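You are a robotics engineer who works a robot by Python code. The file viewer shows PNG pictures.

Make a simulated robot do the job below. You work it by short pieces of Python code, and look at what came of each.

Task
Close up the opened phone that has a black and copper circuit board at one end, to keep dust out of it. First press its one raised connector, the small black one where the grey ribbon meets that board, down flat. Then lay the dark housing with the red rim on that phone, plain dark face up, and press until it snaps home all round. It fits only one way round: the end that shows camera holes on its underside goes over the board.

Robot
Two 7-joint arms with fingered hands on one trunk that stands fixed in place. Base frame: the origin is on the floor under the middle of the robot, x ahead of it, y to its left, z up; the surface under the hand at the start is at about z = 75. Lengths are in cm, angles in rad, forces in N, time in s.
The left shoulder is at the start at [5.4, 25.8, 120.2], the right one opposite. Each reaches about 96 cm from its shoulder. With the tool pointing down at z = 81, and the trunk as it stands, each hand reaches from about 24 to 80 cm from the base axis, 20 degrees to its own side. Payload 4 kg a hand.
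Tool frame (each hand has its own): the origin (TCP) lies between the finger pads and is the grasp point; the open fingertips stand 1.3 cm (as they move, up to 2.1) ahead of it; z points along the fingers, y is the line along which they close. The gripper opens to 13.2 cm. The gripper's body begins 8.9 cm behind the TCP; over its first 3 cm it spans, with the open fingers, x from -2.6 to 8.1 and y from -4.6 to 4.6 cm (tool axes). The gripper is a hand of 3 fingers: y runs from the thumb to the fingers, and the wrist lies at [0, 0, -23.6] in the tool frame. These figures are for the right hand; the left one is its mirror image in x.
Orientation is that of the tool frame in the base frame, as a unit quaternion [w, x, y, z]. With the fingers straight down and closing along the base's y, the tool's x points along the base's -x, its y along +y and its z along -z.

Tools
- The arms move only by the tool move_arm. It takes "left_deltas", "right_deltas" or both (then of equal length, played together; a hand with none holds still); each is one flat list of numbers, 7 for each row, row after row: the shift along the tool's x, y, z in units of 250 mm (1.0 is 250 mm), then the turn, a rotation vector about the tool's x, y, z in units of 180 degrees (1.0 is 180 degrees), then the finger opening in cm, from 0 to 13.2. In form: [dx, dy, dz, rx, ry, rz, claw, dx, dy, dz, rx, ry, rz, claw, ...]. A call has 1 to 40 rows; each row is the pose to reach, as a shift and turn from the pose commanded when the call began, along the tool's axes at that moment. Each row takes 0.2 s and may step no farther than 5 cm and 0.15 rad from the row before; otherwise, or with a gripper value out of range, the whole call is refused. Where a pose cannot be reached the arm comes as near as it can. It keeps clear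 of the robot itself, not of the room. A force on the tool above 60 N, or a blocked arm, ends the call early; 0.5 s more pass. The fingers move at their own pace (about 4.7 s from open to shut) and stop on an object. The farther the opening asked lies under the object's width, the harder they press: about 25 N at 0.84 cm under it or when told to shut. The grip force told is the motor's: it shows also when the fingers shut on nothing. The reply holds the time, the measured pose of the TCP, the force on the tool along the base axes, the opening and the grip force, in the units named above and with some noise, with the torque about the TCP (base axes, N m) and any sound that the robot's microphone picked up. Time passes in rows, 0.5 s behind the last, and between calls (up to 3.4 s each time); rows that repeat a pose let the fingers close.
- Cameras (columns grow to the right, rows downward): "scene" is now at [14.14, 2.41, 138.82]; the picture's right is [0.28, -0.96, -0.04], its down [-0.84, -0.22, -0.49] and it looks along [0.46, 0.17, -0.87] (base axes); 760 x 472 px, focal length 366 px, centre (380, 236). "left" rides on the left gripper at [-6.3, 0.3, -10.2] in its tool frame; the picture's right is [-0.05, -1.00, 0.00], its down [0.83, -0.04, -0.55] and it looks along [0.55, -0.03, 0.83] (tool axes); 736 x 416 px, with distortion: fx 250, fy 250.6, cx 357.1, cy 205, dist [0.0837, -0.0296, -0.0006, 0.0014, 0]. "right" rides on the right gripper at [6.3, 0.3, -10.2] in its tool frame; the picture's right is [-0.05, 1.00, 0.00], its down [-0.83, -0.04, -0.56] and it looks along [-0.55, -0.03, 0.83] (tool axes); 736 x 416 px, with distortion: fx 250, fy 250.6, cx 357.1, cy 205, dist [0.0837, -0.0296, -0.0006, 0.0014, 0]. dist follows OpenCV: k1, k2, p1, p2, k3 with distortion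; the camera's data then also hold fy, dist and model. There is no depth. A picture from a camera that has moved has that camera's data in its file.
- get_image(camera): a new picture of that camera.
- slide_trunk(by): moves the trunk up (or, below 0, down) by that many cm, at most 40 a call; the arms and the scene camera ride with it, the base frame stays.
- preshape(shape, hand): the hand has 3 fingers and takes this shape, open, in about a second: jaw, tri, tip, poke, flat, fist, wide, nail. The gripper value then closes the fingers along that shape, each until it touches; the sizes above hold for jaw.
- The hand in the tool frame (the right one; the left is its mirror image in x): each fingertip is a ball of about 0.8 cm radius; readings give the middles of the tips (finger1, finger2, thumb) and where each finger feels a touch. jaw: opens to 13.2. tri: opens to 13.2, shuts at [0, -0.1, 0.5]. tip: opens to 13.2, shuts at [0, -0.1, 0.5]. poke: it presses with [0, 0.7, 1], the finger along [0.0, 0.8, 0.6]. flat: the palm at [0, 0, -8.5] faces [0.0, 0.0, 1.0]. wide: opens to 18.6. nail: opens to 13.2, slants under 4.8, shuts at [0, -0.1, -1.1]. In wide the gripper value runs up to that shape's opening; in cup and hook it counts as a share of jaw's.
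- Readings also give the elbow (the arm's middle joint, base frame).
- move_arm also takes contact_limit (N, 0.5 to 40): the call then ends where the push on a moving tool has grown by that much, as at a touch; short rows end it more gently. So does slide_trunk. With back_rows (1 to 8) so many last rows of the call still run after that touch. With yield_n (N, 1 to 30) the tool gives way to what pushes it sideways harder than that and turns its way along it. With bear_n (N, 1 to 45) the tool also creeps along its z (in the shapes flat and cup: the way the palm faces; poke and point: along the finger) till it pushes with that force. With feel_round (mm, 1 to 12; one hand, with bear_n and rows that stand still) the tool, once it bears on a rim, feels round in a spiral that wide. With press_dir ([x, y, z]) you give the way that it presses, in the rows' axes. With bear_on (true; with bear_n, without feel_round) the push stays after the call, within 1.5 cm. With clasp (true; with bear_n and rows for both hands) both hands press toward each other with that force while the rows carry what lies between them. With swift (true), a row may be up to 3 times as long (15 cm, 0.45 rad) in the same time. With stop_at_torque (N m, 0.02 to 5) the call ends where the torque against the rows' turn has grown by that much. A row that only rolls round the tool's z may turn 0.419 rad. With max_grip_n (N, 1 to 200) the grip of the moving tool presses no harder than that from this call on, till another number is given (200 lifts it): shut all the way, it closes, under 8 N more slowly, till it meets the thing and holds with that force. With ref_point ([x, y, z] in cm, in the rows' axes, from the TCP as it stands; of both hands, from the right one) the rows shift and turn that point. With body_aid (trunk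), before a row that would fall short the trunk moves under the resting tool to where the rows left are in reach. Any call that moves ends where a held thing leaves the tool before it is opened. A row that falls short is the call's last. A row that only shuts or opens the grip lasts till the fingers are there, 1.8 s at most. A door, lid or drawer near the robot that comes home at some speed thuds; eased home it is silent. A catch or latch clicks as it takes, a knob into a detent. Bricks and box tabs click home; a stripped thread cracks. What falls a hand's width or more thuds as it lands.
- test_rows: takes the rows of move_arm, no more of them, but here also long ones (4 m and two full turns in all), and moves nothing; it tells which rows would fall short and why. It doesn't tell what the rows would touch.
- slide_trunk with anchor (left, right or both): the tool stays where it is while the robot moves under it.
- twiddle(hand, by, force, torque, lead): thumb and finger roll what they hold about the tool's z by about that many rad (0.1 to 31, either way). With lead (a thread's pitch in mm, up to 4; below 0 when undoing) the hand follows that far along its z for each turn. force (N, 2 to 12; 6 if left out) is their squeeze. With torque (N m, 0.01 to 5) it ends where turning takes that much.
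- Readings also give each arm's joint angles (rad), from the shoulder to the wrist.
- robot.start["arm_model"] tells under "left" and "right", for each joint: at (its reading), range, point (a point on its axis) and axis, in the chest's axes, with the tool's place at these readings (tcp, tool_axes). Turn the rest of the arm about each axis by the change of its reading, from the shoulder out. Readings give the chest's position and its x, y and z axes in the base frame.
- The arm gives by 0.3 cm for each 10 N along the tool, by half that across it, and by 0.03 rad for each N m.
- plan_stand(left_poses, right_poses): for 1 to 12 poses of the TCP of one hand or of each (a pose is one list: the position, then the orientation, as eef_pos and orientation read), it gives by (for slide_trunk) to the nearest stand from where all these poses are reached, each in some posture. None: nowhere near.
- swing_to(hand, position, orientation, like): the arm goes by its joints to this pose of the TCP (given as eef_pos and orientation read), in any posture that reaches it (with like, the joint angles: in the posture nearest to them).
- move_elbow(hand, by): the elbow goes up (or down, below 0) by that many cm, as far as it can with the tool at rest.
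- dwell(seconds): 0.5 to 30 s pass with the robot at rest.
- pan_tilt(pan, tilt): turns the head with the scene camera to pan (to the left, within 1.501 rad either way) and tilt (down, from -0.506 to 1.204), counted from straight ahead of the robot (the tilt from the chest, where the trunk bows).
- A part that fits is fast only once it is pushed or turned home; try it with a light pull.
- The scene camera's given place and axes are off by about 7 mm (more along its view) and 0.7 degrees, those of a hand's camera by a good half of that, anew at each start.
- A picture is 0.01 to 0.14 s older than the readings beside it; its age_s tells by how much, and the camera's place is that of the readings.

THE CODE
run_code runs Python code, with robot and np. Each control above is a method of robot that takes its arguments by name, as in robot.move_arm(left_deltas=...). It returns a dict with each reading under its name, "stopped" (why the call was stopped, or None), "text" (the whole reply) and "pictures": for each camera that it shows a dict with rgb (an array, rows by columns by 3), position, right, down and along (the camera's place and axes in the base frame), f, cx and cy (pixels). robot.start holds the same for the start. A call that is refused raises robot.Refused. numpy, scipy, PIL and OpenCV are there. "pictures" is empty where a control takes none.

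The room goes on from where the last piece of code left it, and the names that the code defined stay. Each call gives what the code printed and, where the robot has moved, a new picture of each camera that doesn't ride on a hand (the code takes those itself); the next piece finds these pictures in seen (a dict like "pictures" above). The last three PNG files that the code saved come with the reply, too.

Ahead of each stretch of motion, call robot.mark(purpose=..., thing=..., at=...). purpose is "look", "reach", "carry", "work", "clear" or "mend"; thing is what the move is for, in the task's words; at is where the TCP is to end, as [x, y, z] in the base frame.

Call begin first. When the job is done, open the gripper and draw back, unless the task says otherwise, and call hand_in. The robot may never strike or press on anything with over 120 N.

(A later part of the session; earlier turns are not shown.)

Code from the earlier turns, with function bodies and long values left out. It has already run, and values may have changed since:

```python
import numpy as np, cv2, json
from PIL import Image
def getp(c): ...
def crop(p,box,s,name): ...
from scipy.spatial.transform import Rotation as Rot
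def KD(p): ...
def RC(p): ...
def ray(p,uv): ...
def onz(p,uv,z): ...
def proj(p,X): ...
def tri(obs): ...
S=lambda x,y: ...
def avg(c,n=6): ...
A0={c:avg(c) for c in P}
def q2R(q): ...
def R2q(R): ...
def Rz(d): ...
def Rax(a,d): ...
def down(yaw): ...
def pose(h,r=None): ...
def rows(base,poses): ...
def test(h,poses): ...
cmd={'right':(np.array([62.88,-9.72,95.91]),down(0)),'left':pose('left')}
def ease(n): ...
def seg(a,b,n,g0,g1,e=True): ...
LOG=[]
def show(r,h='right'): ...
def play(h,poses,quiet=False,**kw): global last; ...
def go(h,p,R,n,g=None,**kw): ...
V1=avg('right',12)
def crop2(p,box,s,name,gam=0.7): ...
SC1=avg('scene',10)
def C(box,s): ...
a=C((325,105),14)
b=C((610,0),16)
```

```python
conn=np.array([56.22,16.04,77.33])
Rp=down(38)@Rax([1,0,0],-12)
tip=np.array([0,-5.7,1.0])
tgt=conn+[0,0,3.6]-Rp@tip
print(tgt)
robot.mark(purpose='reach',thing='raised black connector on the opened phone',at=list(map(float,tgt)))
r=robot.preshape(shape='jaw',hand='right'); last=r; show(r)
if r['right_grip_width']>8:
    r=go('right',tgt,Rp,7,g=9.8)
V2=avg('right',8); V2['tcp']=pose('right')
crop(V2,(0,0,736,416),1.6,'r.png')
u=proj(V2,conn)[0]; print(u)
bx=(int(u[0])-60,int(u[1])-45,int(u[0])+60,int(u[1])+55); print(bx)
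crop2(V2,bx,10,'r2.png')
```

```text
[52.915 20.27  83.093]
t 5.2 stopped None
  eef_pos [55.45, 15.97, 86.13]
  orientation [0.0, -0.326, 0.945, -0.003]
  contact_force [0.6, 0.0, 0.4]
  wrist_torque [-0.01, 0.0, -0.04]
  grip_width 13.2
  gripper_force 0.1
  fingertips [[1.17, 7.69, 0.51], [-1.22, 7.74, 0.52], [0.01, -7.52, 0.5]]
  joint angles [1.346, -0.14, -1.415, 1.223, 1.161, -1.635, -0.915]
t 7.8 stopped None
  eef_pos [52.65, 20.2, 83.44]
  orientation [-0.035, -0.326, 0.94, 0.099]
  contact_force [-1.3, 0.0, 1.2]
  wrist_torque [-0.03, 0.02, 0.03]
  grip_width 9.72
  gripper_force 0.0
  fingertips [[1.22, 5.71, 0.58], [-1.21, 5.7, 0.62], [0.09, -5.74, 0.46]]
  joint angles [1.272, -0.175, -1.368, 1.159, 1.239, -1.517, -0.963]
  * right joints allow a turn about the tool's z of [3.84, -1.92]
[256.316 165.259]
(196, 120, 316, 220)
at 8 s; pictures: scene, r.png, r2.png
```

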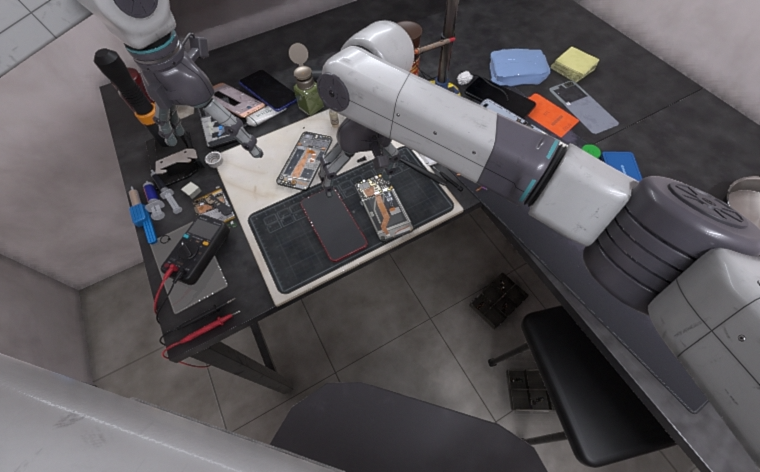

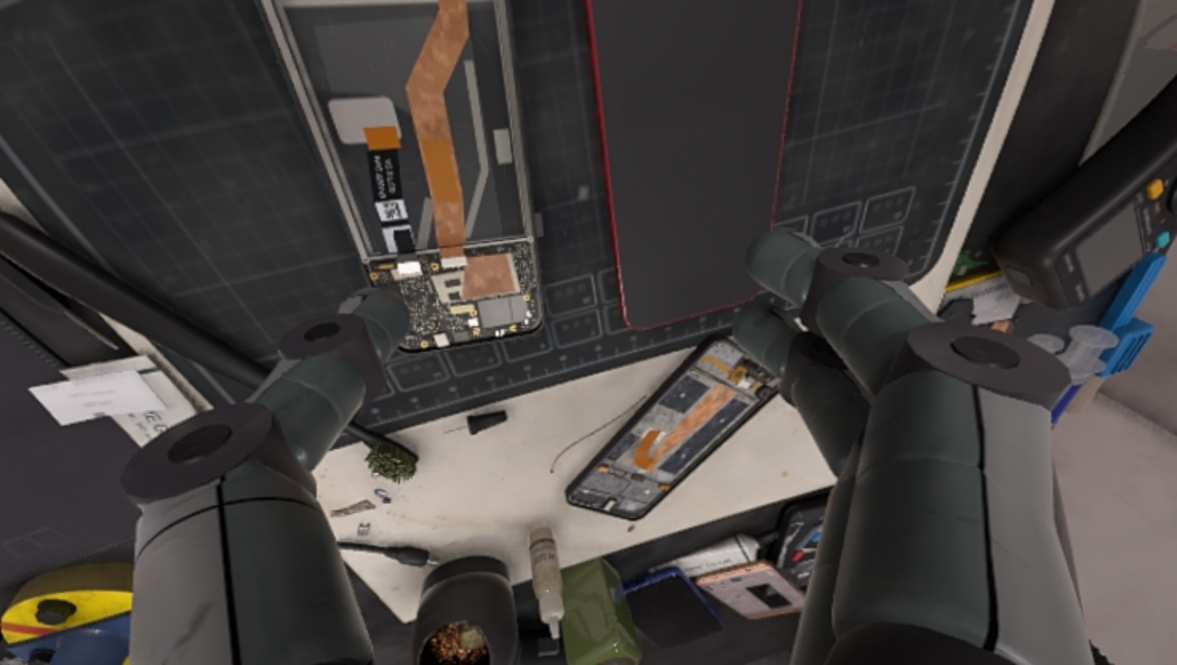

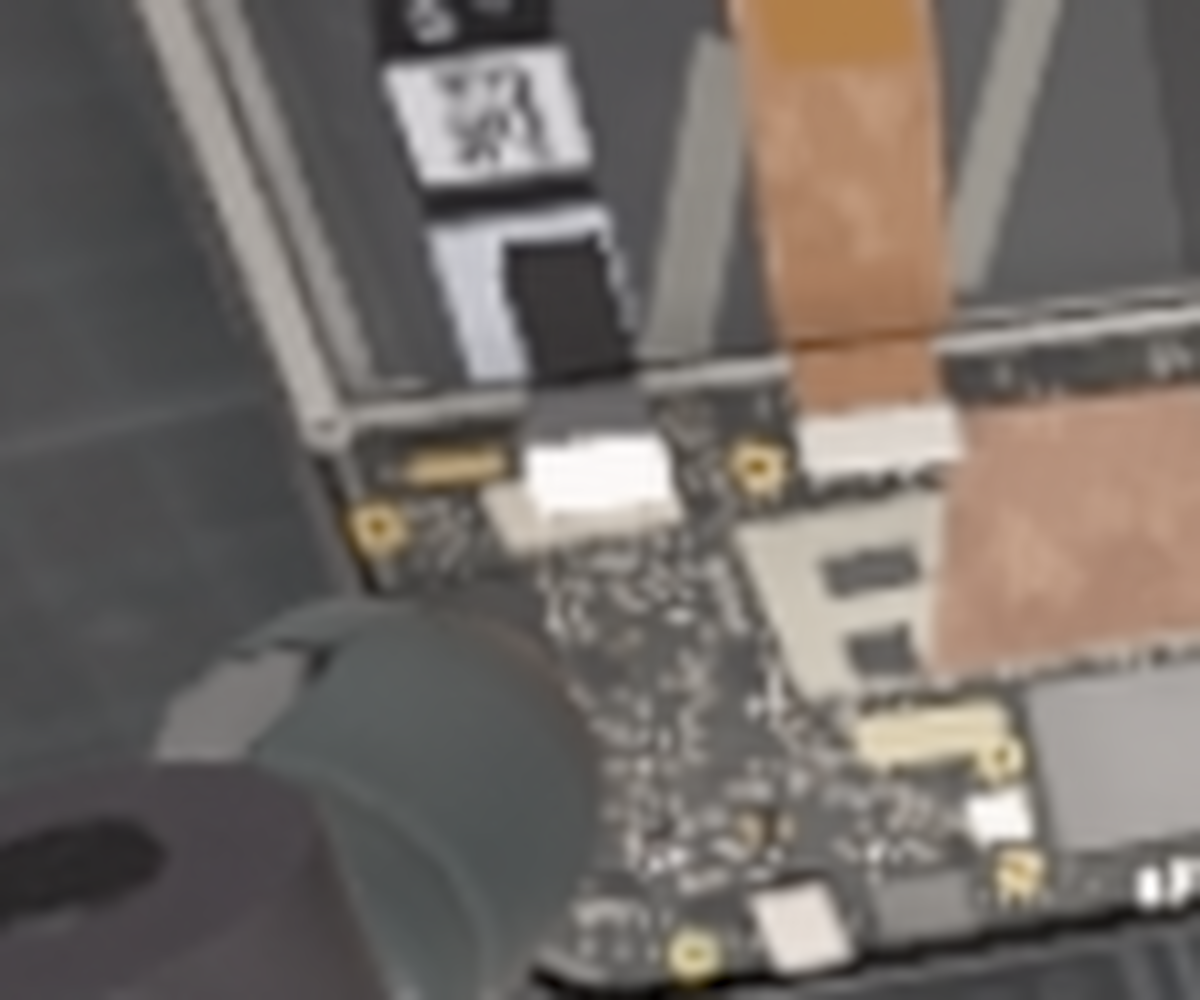

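```python
print(last['text'])
for V in (V1,V2):
    p_,R_=V['tcp']; print(R_.T@(V['position']-p_), (RC(V)@R_).round(4).tolist())
c=C((196,120),10)
for n,u,v,w in [('screwL',(143,632),(255,372),(378,527)),('screwR',(562,595),(693,33),(758,467)),('chip1',(663,727),(853,90),(870,570)),('chip2',(652,828),(860,205),(881,652)),('cap',(402,585),(582,105),(600,473))]:
    print(n,tri([(V1,a(*u)),(A0['right'],b(*v)),(V2,c(*w))]),tri([(V1,a(*u)),(V2,c(*w))]))
for n,u,w in [('blk tl',(335,312),(502,247)),('blk tr',(445,305),(600,237)),('blk bl',(335,480),(530,392)),('grey bl',(328,540),(525,445)),('label tl',(262,290),(428,228)),('cap br',(478,628),(672,505))]:
    print(n,tri([(V1,a(*u)),(V2,c(*w))]))
p_,R_=V2['tcp']
im=cv2.resize(V2['rgb'].astype(np.uint8),None,fx=3,fy=3,interpolation=cv2.INTER_CUBIC)
def circ(V,X,r,im,s,col=(0,255,0)):
    d=X-V['position'];d/=np.linalg.norm(d);e1=np.cross(d,[1,0,0]);e1/=np.linalg.norm(e1);e2=np.cross(d,e1)
    t=np.linspace(0,6.283,40)[:,None]
    uv=(proj(V,X+r*(np.cos(t)*e1+np.sin(t)*e2))+.5)*s-.5
    cv2.polylines(im,[uv.round().astype(np.int32)],True,col,1)
for t in last['right_fingertips']:
    X=p_+R_@np.array(t); print(X); circ(V2,X,.8,im,3)
Image.fromarray(im[350:850,500:1700]).save('r.png')
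```

```text
t: 7.8
left_eef_pos: [46.8, 42.1, 93.7]
left_orientation: [-0.001, 0.001, 1.0, -0.001]
left_contact_force: [0.4, -0.2, 0.1]
left_wrist_torque: [0.01, -0.02, 0.01]
left_grip_width: 13.18
left_gripper_force: 0.0
left_shape: jaw
left_fingertips: [[-1.19, 7.41, 0.5], [1.28, 7.34, 0.6], [-0.06, -7.48, 0.4]]
left_joint angles: [0.805, 1.353, -0.623, 1.824, -1.723, 1.667, -1.194]
left_elbow: [12.85, 58.43, 114.49]
right_eef_pos: [52.65, 20.2, 83.44]
right_orientation: [-0.035, -0.326, 0.94, 0.099]
right_contact_force: [-1.3, 0.0, 1.2]
right_wrist_torque: [-0.03, 0.02, 0.03]
right_grip_width: 9.72
right_gripper_force: 0.0
right_shape: jaw
right_fingertips: [[1.22, 5.71, 0.58], [-1.21, 5.7, 0.62], [0.09, -5.74, 0.46]]
right_joint angles: [1.272, -0.175, -1.368, 1.159, 1.239, -1.517, -0.963]
right_elbow: [35.48, -16.87, 107.26]
right joints allow a turn about the tool's z of: [3.84, -1.92]
trunk travel left (down, up): [-23.4, 22.8]
chest position: [2.02, 0.29, 120.54]
chest axes: [[0.9905, -0.0003, -0.1372], [0.0, 1.0, -0.0025], [0.1372, 0.0025, 0.9905]]
head pan, tilt: [0.283, 0.929]
[  6.441   0.296 -10.213] [[-0.0513, 0.9987, 0.0006], [-0.8313, -0.0424, -0.5541], [-0.5534, -0.0289, 0.8324]]
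[  6.344   0.27  -10.17 ] [[-0.0552, 0.9984, 0.0015], [-0.8305, -0.0451, -0.5553], [-0.5544, -0.0319, 0.8317]]
screwL (array([57.41 , 15.035, 77.084]), [array([-0.1,  0.1]), array([0.4, 0.6]), array([-0. , -1.1])]) (array([57.362, 15.038, 77.259]), [array([0.1, 0.4]), array([-0.2, -0.5])])
screwR (array([55.904, 16.881, 76.934]), [array([-0.4,  0.1]), array([0.5, 0.7]), array([ 0.3, -1.3])]) (array([55.773, 16.82 , 77.393]), [array([0.1, 0.5]), array([-0.2, -0.5])])
chip1 (array([56.175, 17.805, 77.077]), [array([-0.4,  0.3]), array([0.5, 0.5]), array([ 0.2, -1.2])]) (array([56.017, 17.711, 77.564]), [array([0.2, 0.5]), array([-0.3, -0.6])])
chip2 (array([56.721, 18.145, 77.059]), [array([-0.3,  0.3]), array([0.5, 0.5]), array([ 0.1, -1.2])]) (array([56.565, 18.052, 77.506]), [array([0.2, 0.5]), array([-0.3, -0.6])])
cap (array([56.231, 16.013, 77.39 ]), [array([-0.2,  0. ]), array([0.5, 0.8]), array([ 0.2, -1.3])]) (array([56.139, 15.99 , 77.719]), [array([0.1, 0.4]), array([-0.2, -0.5])])
blk tl (array([55.315, 14.962, 77.069]), [array([0.1, 0.6]), array([-0.3, -0.7])])
blk tr (array([54.908, 15.409, 77.205]), [array([0.1, 0.7]), array([-0.3, -0.8])])
blk bl (array([56.   , 15.44 , 77.333]), [array([0.2, 0.7]), array([-0.4, -0.8])])
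grey bl (array([56.189, 15.536, 77.678]), [array([0.2, 0.7]), array([-0.3, -0.7])])
label tl (array([55.456, 14.573, 77.008]), [array([0.1, 0.5]), array([-0.2, -0.5])])
cap br (array([56.022, 16.419, 77.953]), [array([0.1, 0.4]), array([-0.2, -0.5])])
[48.16  23.925 84.066]
[50.069 25.428 84.022]
[55.994 15.811 81.792]
at 8 s; pictures: r.png
```

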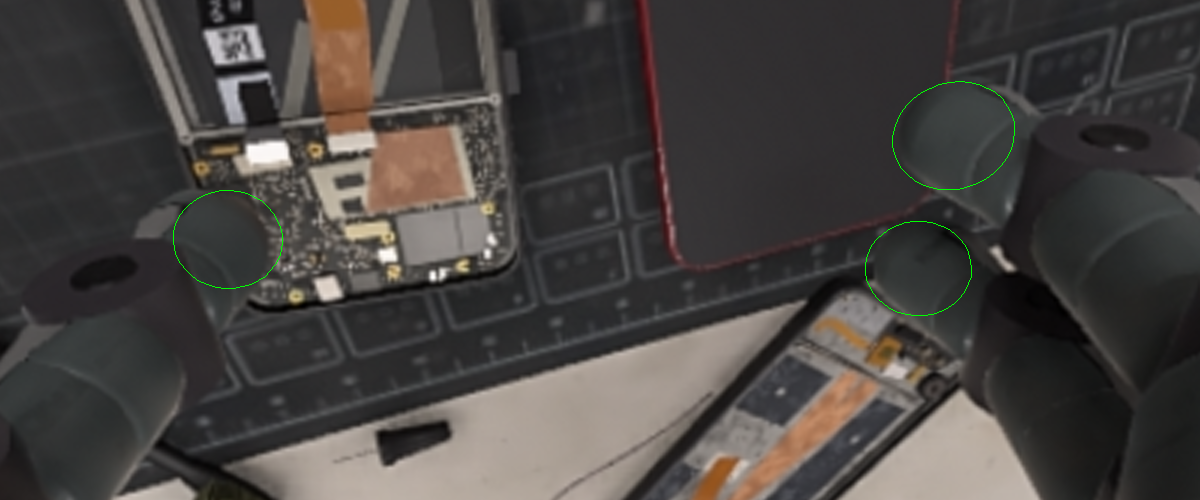

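```python
conn=np.array([56.21,16.01,77.42])
ey=Rz(38)@[0,1,0]; ex=Rz(38)@[1,0,0]
tipw=p_+R_@np.array(last['right_fingertips'][2])
d=conn+0.13*ey+[0,0,1.5]-tipw
print(d)
robot.mark(purpose='reach',thing='raised black connector on the opened phone',at=list(map(float,p_+d)))
r=go('right',cmd['right'][0]+d,Rp,4)
V3=avg('right',8); V3['tcp']=pose('right')
p_,R_=V3['tcp']; print(R_.T@(V3['position']-p_), cmd['right'][0])
tipw=p_+R_@np.array(last['right_fingertips'][2]); print(tipw)
u=proj(V3,conn)[0]; print(u)
bx=(int(u[0])-60,int(u[1])-50,int(u[0])+70,int(u[1])+55); print(bx)
im=cv2.resize((255*(V3['rgb']/255)**.7).astype(np.uint8),None,fx=8,fy=8,interpolation=cv2.INTER_CUBIC)
circ(V3,tipw,.8,im,8); circ(V3,conn,.1,im,8,(255,0,0))
Image.fromarray(im[bx[1]*8:bx[3]*8,bx[0]*8:bx[2]*8]).save('r2.png')
crop2(avg('scene',5),(340,150,430,240),11,'s.png')
```

```text
[ 0.136  0.302 -2.872]
t 8.9 stopped None
  eef_pos [52.87, 20.39, 80.62]
  orientation [-0.035, -0.326, 0.94, 0.099]
  contact_force [0.2, 0.3, 0.7]
  wrist_torque [-0.01, 0.01, 0.03]
  grip_width 9.72
  gripper_force 0.1
  fingertips [[1.22, 5.71, 0.58], [-1.21, 5.7, 0.62], [0.09, -5.74, 0.46]]
  joint angles [1.243, -0.202, -1.391, 1.087, 1.22, -1.471, -1.002]
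  * right joints allow a turn about the tool's z of [3.665, -1.92]
[  6.312   0.399 -10.04 ] [53.051 20.571 80.221]
[56.214 16.001 78.972]
[244.236 182.721]
(184, 132, 314, 237)
at 9 s; pictures: scene, r2.png, s.png
```

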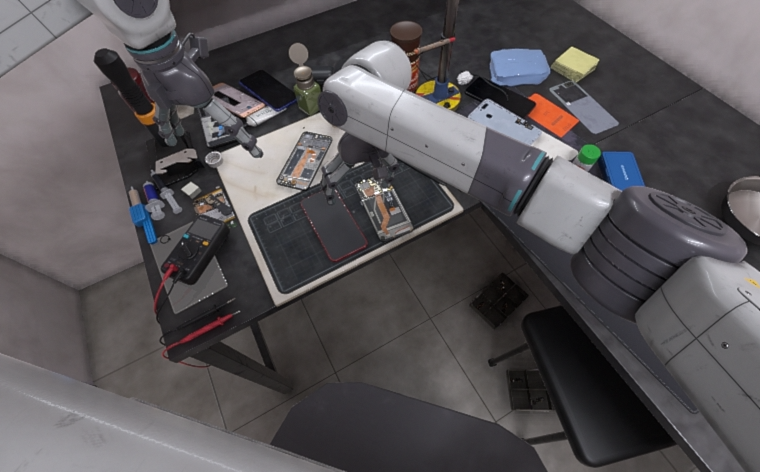

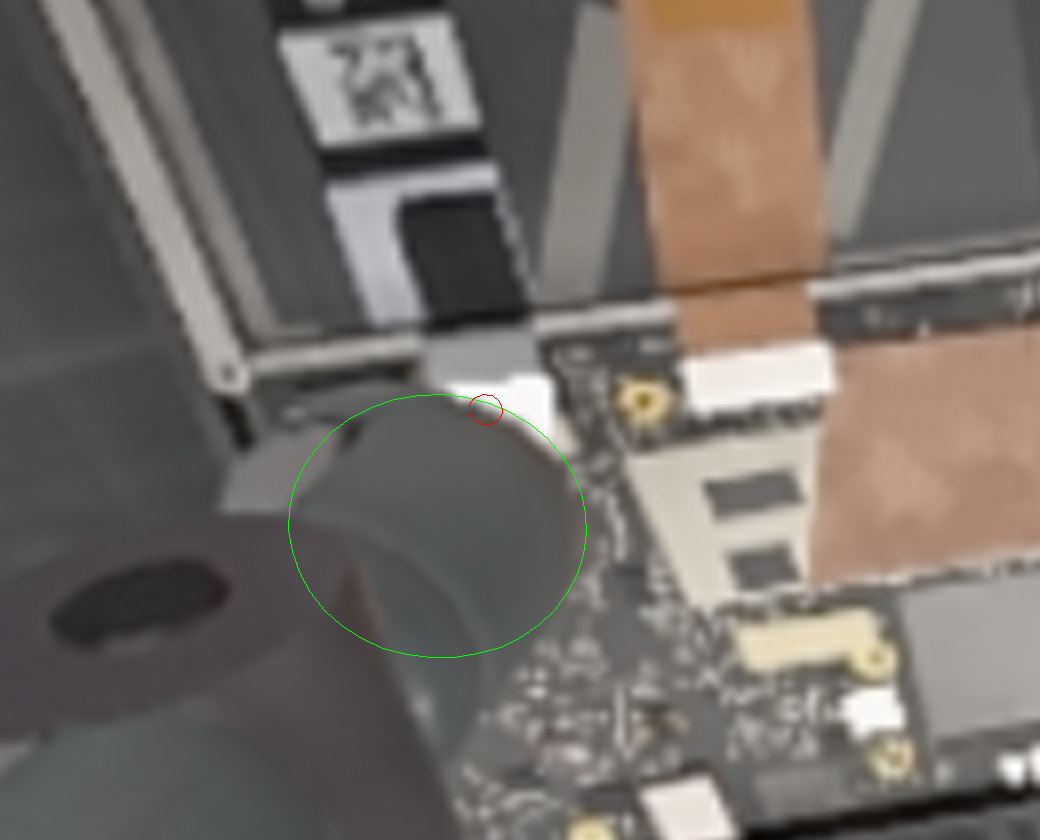

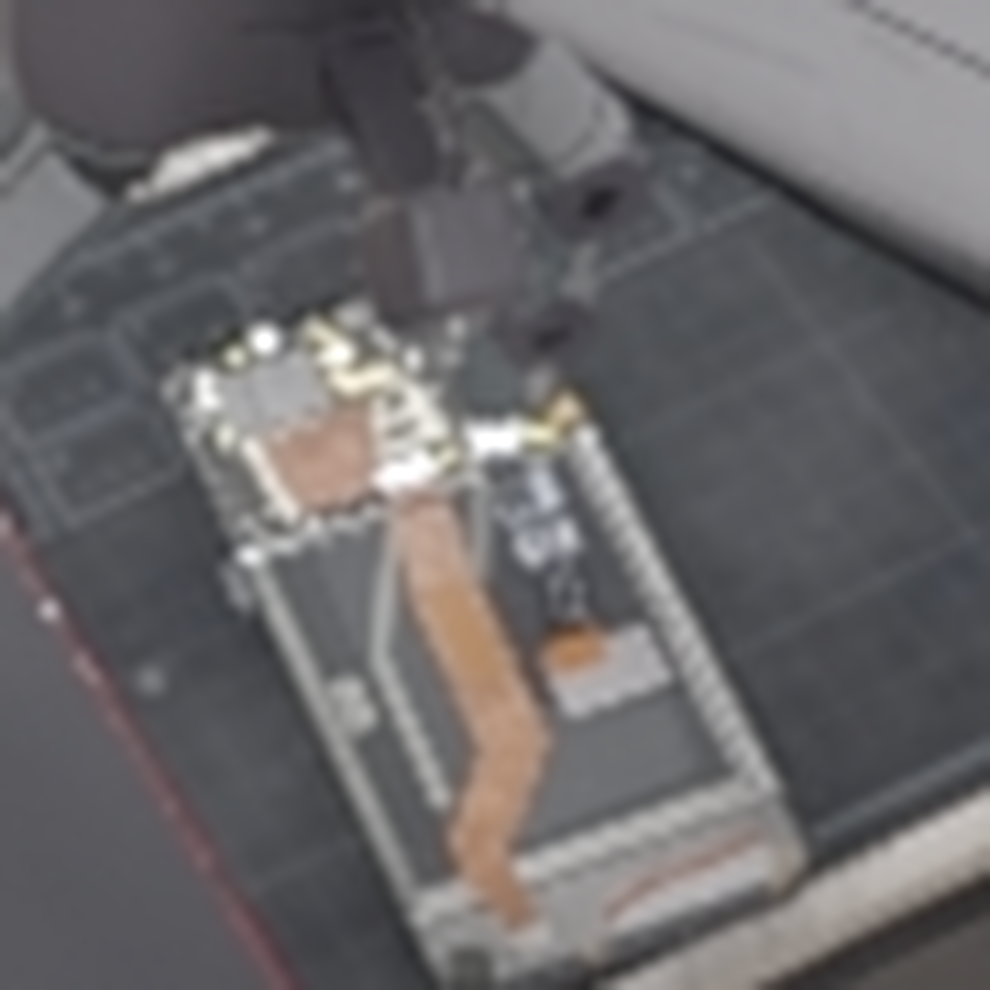

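```python
p0=cmd['right'][0].copy()
robot.mark(purpose='work',thing='raised black connector: press it down flat',at=list(map(float,p_+[0,0,-1.3])))
zs=[.25,.5,.65,.8,.92,1.04,1.16,1.28,1.4,1.5,1.6]
poses=[(p0+0.17*ey*min(1,z/.5)-[0,0,z],Rp,9.8) for z in zs]
r=play('right',poses,quiet=True,contact_limit=9)
print(r['text'])
V4=avg('right',4); V4['tcp']=pose('right')
p_,R_=V4['tcp']; tipw=p_+R_@np.array(last['right_fingertips'][2]); print(tipw)
crop2(V4,bx,8,'r2.png')
```

```text
t: 11.3
left_eef_pos: [46.79, 42.11, 93.7]
left_orientation: [-0.001, 0.001, 1.0, -0.001]
left_contact_force: [0.1, 0.1, 0.1]
left_wrist_torque: [-0.03, 0.0, -0.01]
left_grip_width: 13.18
left_gripper_force: 0.1
left_shape: jaw
left_fingertips: [[-1.19, 7.41, 0.5], [1.28, 7.34, 0.6], [-0.06, -7.48, 0.4]]
left_joint angles: [0.805, 1.353, -0.623, 1.824, -1.723, 1.669, -1.194]
left_elbow: [12.85, 58.43, 114.49]
right_eef_pos: [52.8, 20.56, 79.12]
right_orientation: [-0.034, -0.326, 0.94, 0.096]
right_contact_force: [1.4, 0.7, 2.3]
right_wrist_torque: [-0.12, -0.11, 0.05]
right_grip_width: 9.72
right_gripper_force: 0.0
right_shape: jaw
right_fingertips: [[1.22, 5.71, 0.58], [-1.21, 5.7, 0.62], [0.09, -5.74, 0.46]]
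right_touch: [-, -, [-0.27, -6.35, 1.33]]
right_joint angles: [1.225, -0.213, -1.405, 1.059, 1.208, -1.449, -1.016]
right_elbow: [34.79, -15.66, 105.34]
right joints allow a turn about the tool's z of: [3.491, -1.92]
trunk travel left (down, up): [-23.4, 22.8]
chest position: [2.0, 0.31, 120.55]
chest axes: [[0.9906, -0.0003, -0.137], [0.0, 1.0, -0.0026], [0.137, 0.0026, 0.9906]]
head pan, tilt: [0.283, 0.929]
[56.151 16.163 77.507]
at 11 s; pictures: scene, r2.png
```

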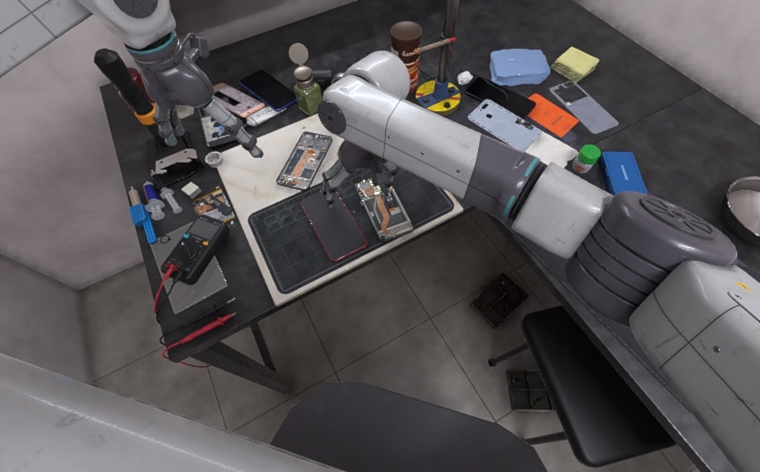

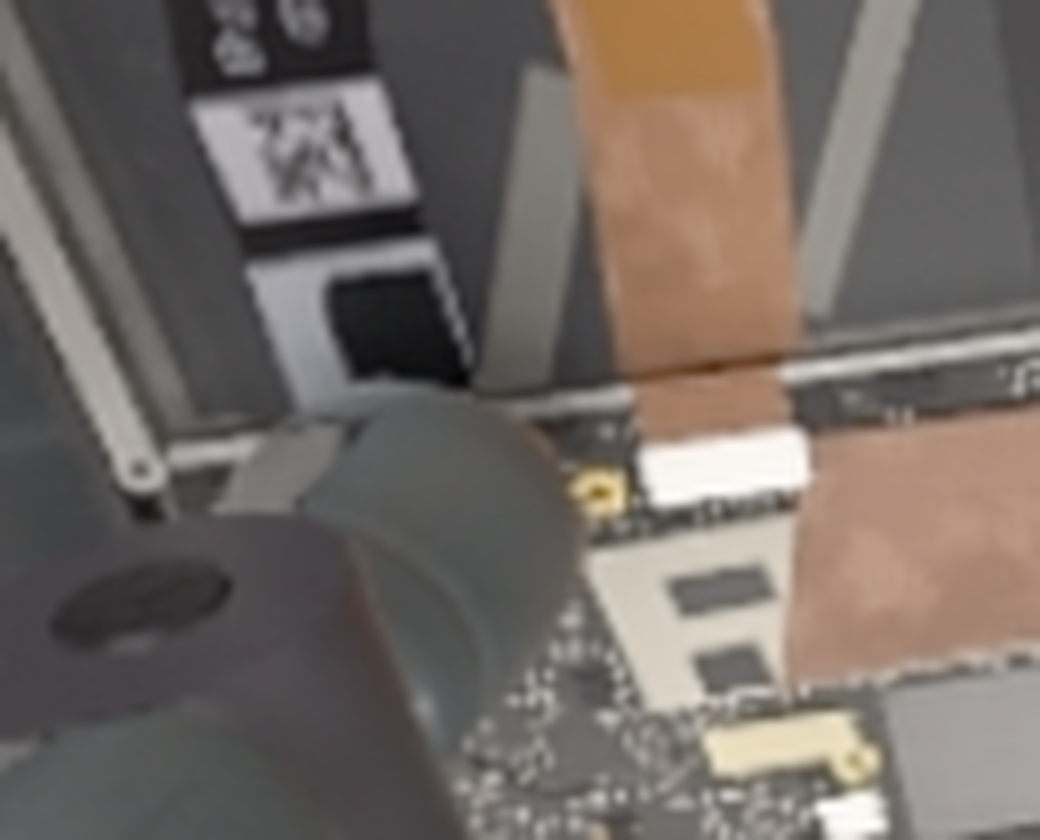

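```python
for V in (V1,V2,V3,V4):
    p_,R_=V['tcp']; print(V['position'],R_.T@(V['position']-p_), Rot.from_matrix(RC(V)@R_).as_rotvec(degrees=True))
print(p_+R_@np.array([-0.27,-6.35,1.33]))
def rect(V,z,c0,yaw,w,h,res=40):
    # top view: columns along -ey ... returns image and pixel->world fn; image x along ey, image y along ex
    e1=Rz(yaw)@[0,1,0]; e2=Rz(yaw)@[1,0,0]
    W,H=int(w*res),int(h*res)
    uu,vv=np.meshgrid((np.arange(W)-W/2)/res,(np.arange(H)-H/2)/res)
    X=np.array([c0[0],c0[1],z])+uu[...,None]*e1+vv[...,None]*e2
    m=fproj(V,X.reshape(-1,3)).reshape(H,W,2).astype(np.float32)
    im=cv2.remap(V['rgb'].astype(np.float32),m[...,0],m[...,1],cv2.INTER_CUBIC)
    f=lambda u,v: np.array([c0[0],c0[1],z])+np.multiply.outer((np.array(u)-W/2)/res,e1)+np.multiply.outer((np.array(v)-H/2)/res,e2)
    return np.clip(im,0,255),f
def cproj(V,c):
    K,D=KD(V); x=c[:,0]/c[:,2]; y=c[:,1]/c[:,2]; r2=np.minimum(x*x+y*y,3.3)
    k=1+D[0]*r2+D[1]*r2*r2
    xd=x*k+2*D[2]*x*y+D[3]*(r2+2*x*x); yd=y*k+D[2]*(r2+2*y*y)+2*D[3]*x*y
    return np.stack([K[0,0]*xd+K[0,2],K[1,1]*yd+K[1,2]],1)
def fproj(V,X): return cproj(V,(np.atleast_2d(X)-V['position'])@RC(V).T)
def g8(im,g=.7): return (255*(np.clip(im,0,255)/255)**g).astype(np.uint8)
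ims=[rect(V,76.5,(54,16.5),38,12,20,28)[0] for V in (V1,V2,V3,V4)]
Image.fromarray(g8(np.hstack(ims))).save('r.png')
crop2(V4,(0,0,736,416),1.6,'r2.png')
```

```text
[50.23 12.27 96.3 ] [  6.441   0.296 -10.213] [ 25.831  27.241 -89.992]
[48.83 14.82 93.45] [  6.344   0.27  -10.17 ] [ 25.805  27.407 -90.176]
[48.98 15.15 90.53] [  6.312   0.399 -10.04 ] [ 25.677  27.323 -90.098]
[48.9  15.29 89.19] [  6.339   0.351 -10.202] [ 26.017  27.146 -90.09 ]
[56.693 16.054 76.531]
at 11 s; pictures: r.png, r2.png
```

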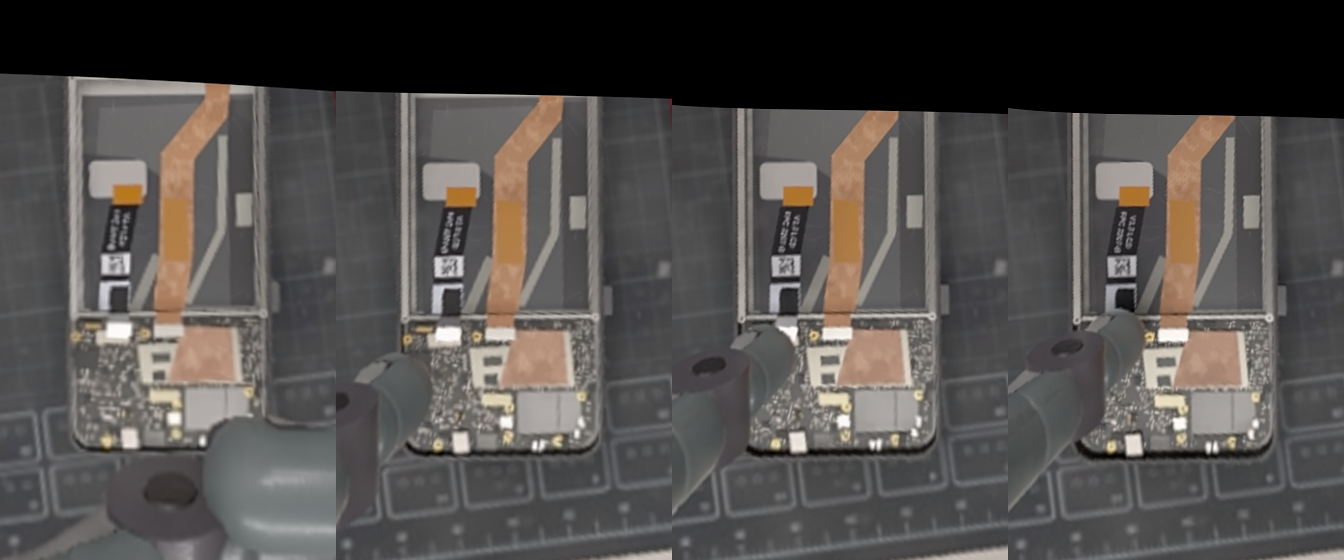

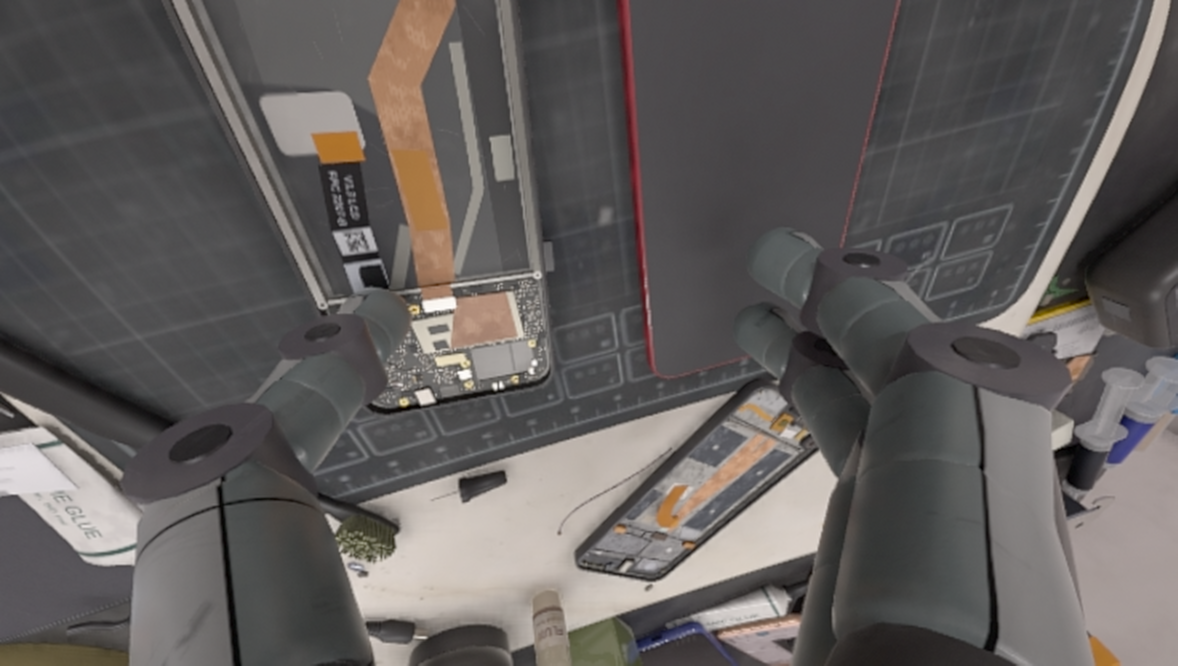

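```python
from scipy.optimize import least_squares
def gray(im): return cv2.cvtColor(g8(im),cv2.COLOR_RGB2GRAY)
res=120; c0=(56.3,16.8)
I4,f4=rect(V4,77.0,c0,38,6,5,res); I2,f2=rect(V2,77.0,c0,38,6,5,res); I1,f1=rect(V1,77.0,c0,38,6,5,res)
def shift(Ia,Ib,box,m=40):
    x0,y0,x1,y1=box
    R=cv2.matchTemplate(gray(Ib)[y0-m:y1+m,x0-m:x1+m],gray(Ia)[y0:y1,x0:x1],cv2.TM_CCOEFF_NORMED)
    _,v,_,l=cv2.minMaxLoc(R); return np.array(l)-m,v
s2=shift(I4,I2,(380,150,620,480)); s1=shift(I4,I1,(380,150,620,480)); print(s2,s1)
def topix(X): d=X-np.array([*c0,X[2]]); return np.array([d@ey*res+360,d@ex*res+300])
out=[]
for I,s in ((I4,np.zeros(2)),(I2,s2[0]),(I1,s1[0])):
    J=g8(I).copy()
    for t,col in (([-0.27,-6.35,1.33],(255,0,0)),([0.45,-6.35,1.33],(255,128,0)),([.09,-5.74-.166,.46+.783],(0,255,0))):
        X=onz(V4,fproj(V4,p_+R_@np.array(t))[0],77.0)
        cv2.circle(J,tuple((topix(X)+s).astype(int)),6,col,2)
    out.append(J[:,80:600])
Image.fromarray(np.hstack(out)).save('r.png')
```

```text
(array([-8,  3]), 0.9588015079498291) (array([ 0, -9]), 0.9312371611595154)
at 11 s; pictures: r.png
```

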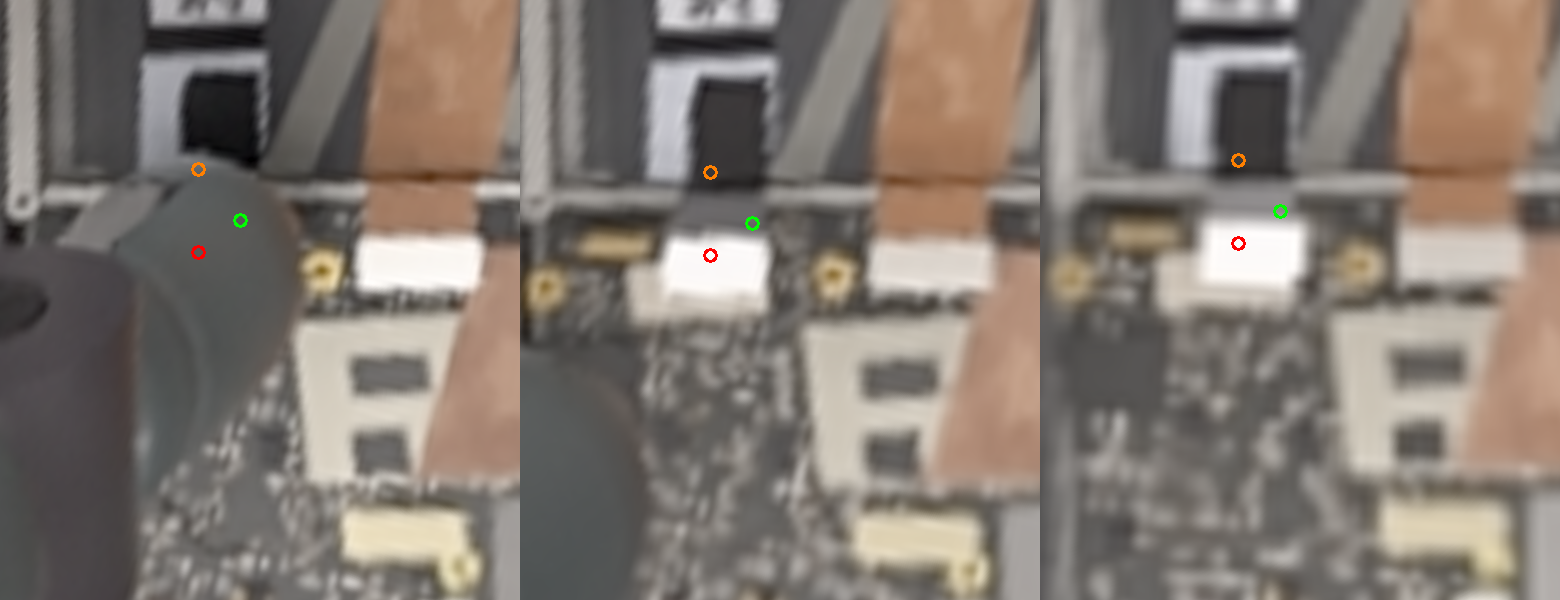

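```python
def brief(r,h='right'):
    print('\n'.join(l for l in r['text'].split('\n') if not l.startswith(('left_','chest','head','trunk','right_elbow','right_shape'))))
p0=cmd['right'][0].copy()
poses=[(p0+0.25*z*ex-[0,0,z],Rp,9.8) for z in (.1,.2,.3,.4,.5)]
r=play('right',poses,quiet=True,contact_limit=8); brief(r)
V5=avg('right',4); V5['tcp']=pose('right')
p_,R_=V5['tcp']; tipw=p_+R_@np.array(last['right_fingertips'][2]); print(tipw)
crop2(V5,bx,8,'r2.png')
```

```text
t: 12.9
right_eef_pos: [52.8, 20.67, 79.08]
right_orientation: [-0.03, -0.323, 0.941, 0.091]
right_contact_force: [0.5, 0.7, 2.7]
right_wrist_torque: [-0.09, -0.11, 0.09]
right_grip_width: 9.84
right_gripper_force: 0.0
right_fingertips: [[1.22, 5.71, 0.58], [-1.21, 5.7, 0.62], [0.02, -5.93, 0.51]]
right_touch: [-, -, [-0.3, -6.5, 1.31]]
right_joint angles: [1.227, -0.218, -1.41, 1.058, 1.196, -1.449, -1.004]
right joints allow a turn about the tool's z of: [3.316, -1.92]
stopped in row 5 (right hand): the force on the tool changed by as much as was asked; the commanded pose now lies on the row's line, as far along as the tool got
[56.301 16.142 77.448]
at 13 s; pictures: scene, r2.png
```

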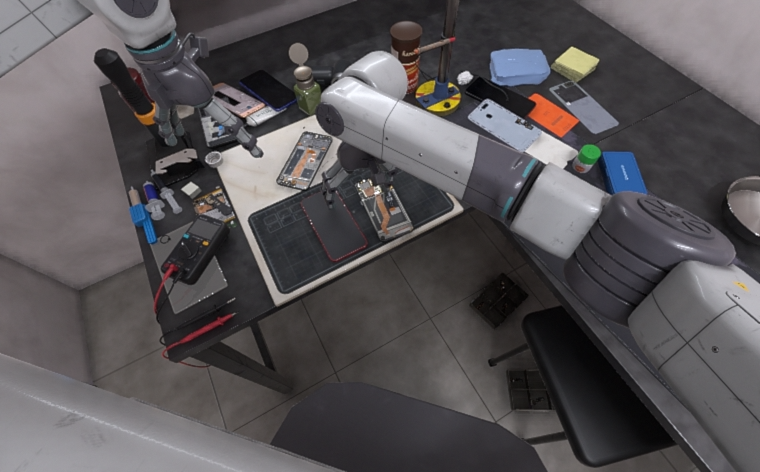

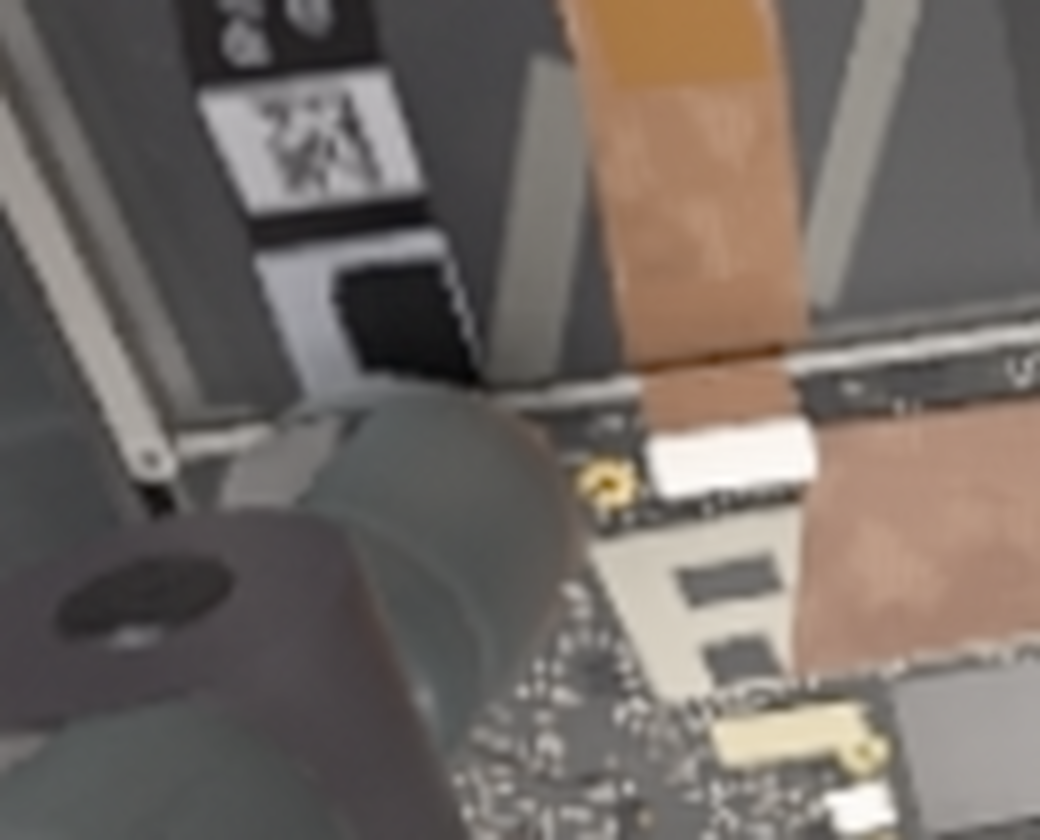

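```python
print([ (l['t'],[k for k in l if k not in robot.start]) for l in LOG])
tgt=cmd['right'][0]+[0,0,3.2]
robot.mark(purpose='clear',thing='connector',at=list(map(float,tgt)))
r=go('right',tgt,cmd['right'][1],4,quiet=True); brief(r)
V6=avg('right',8); V6['tcp']=pose('right')
I6,f6=rect(V6,77.0,c0,38,6,5,res); I3,f3=rect(V3,77.0,c0,38,6,5,res)
Image.fromarray(g8(np.hstack([I2[:,80:600],I3[:,80:600],I6[:,80:600]]))).save('r.png')
crop2(V6,(196,120,316,220),10,'r2.png')
SC2=avg('scene',10)
crop2(SC2,(365,175,405,210),24,'s.png')
```

```text
[(4.3, ["right joints allow a turn about the tool's z of"]), (7.8, ["right joints allow a turn about the tool's z of"]), (8.9, ["right joints allow a turn about the tool's z of"]), (11.3, ['right_touch', "right joints allow a turn about the tool's z of"]), (12.9, ['right_touch', "right joints allow a turn about the tool's z of", 'stopped in row 5 (right hand)'])]
t: 14.1
right_eef_pos: [52.83, 20.51, 82.25]
right_orientation: [-0.033, -0.325, 0.94, 0.097]
right_contact_force: [-0.2, 0.2, 0.5]
right_wrist_torque: [-0.03, -0.02, -0.02]
right_grip_width: 9.88
right_gripper_force: 0.1
right_fingertips: [[1.22, 5.71, 0.58], [-1.21, 5.7, 0.62], [0.02, -5.93, 0.51]]
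right_joint angles: [1.253, -0.195, -1.37, 1.121, 1.216, -1.503, -0.979]
right joints allow a turn about the tool's z of: [3.491, -1.92]
at 14 s; pictures: scene, r.png, r2.png, s.png
```

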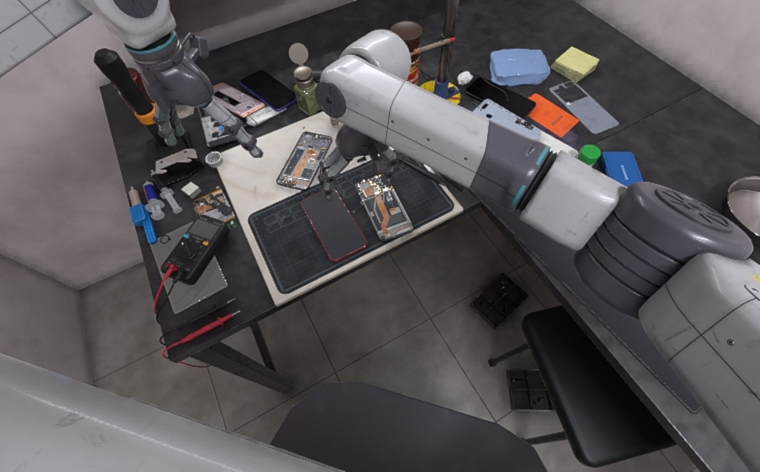

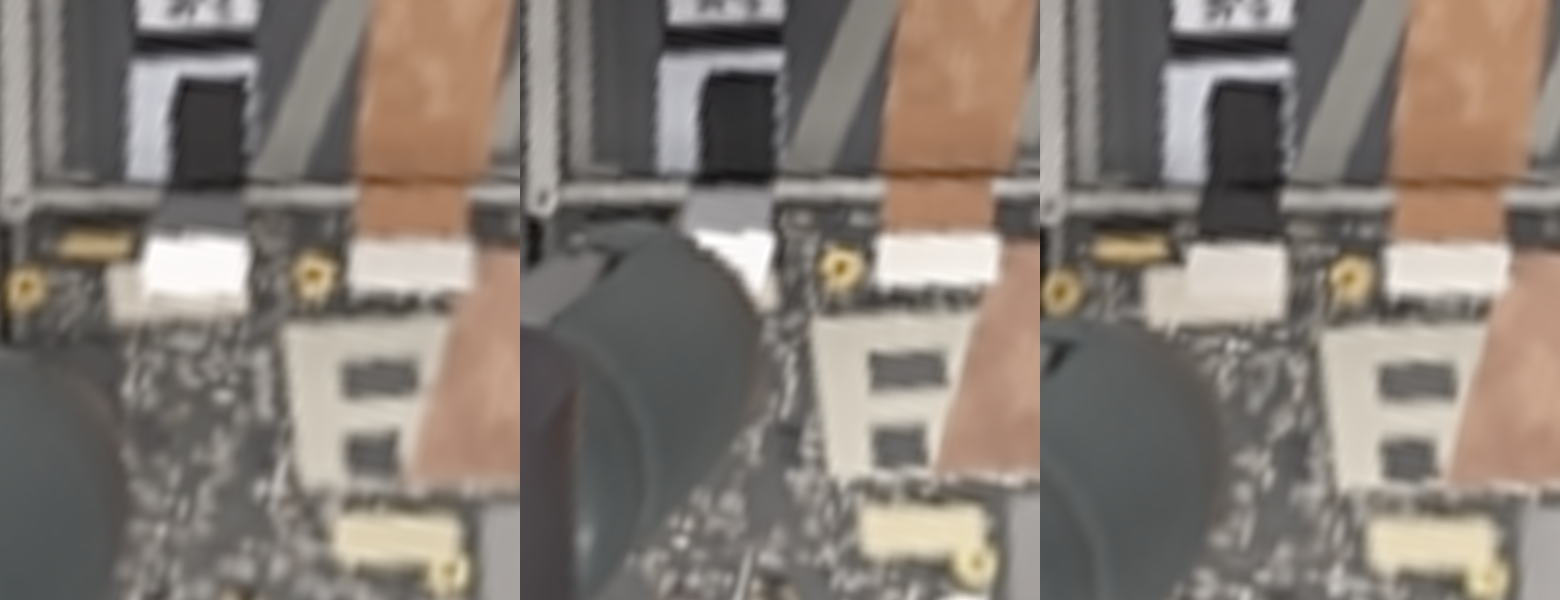

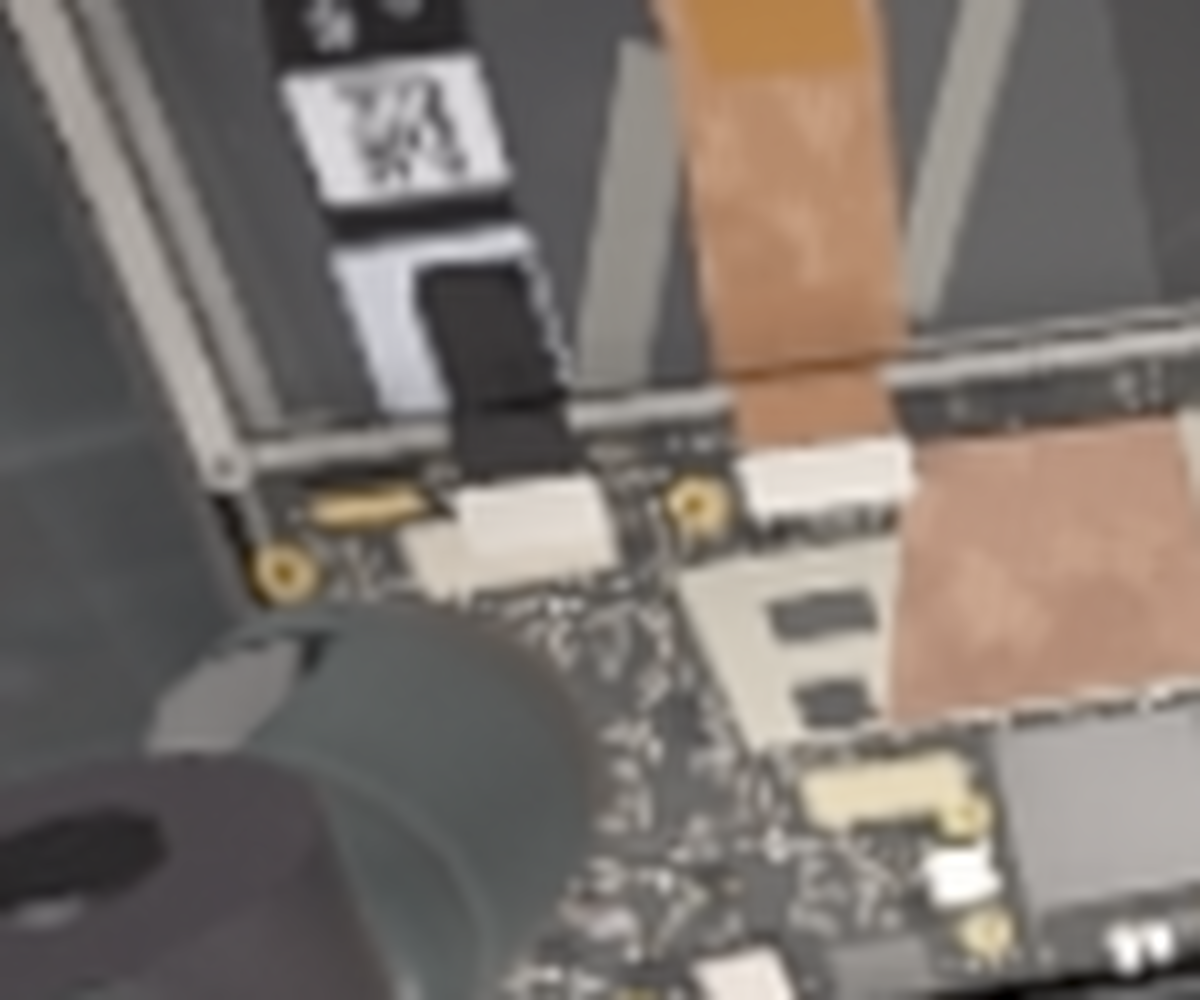

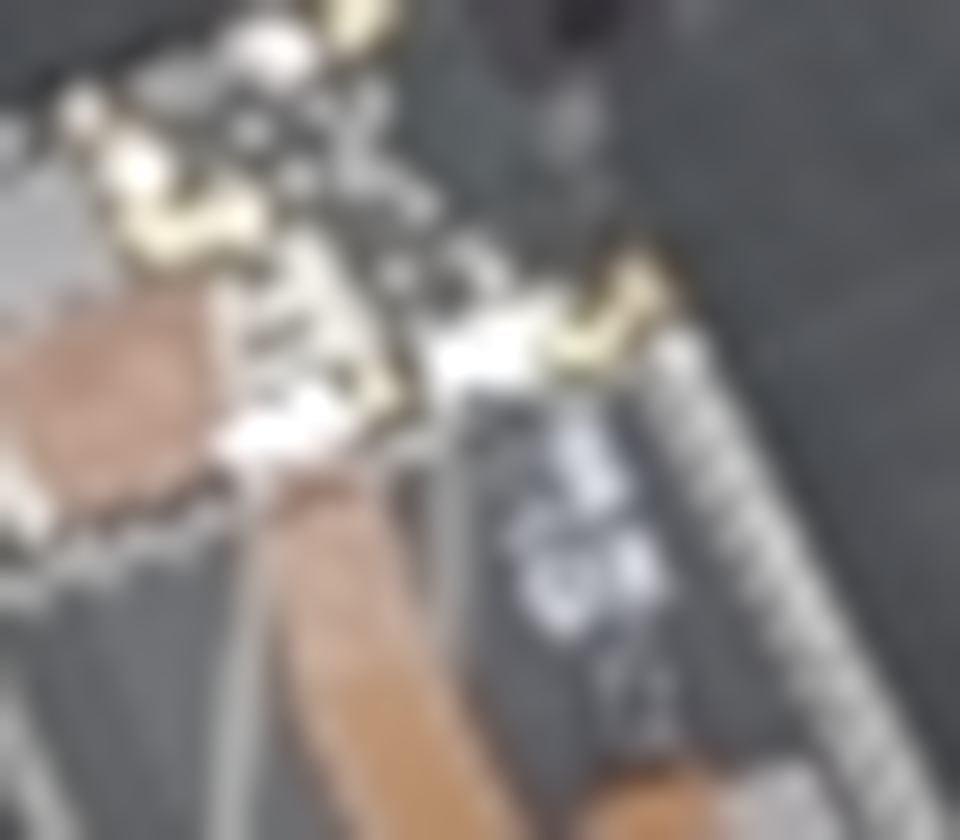

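```python
hc=(46.9,24.1)
outs=[]
for V in (V1,V6,A0['scene'],A0['left']):
    I,f=rect(V,76.7,hc,43,11,20,32); J=g8(I).copy()
    cv2.line(J,(176,0),(176,640),(0,255,0),1); cv2.line(J,(0,320),(352,320),(0,255,0),1)
    outs.append(J)
Image.fromarray(np.hstack(outs)).save('r.png')
```

```text
at 14 s; pictures: r.png
```

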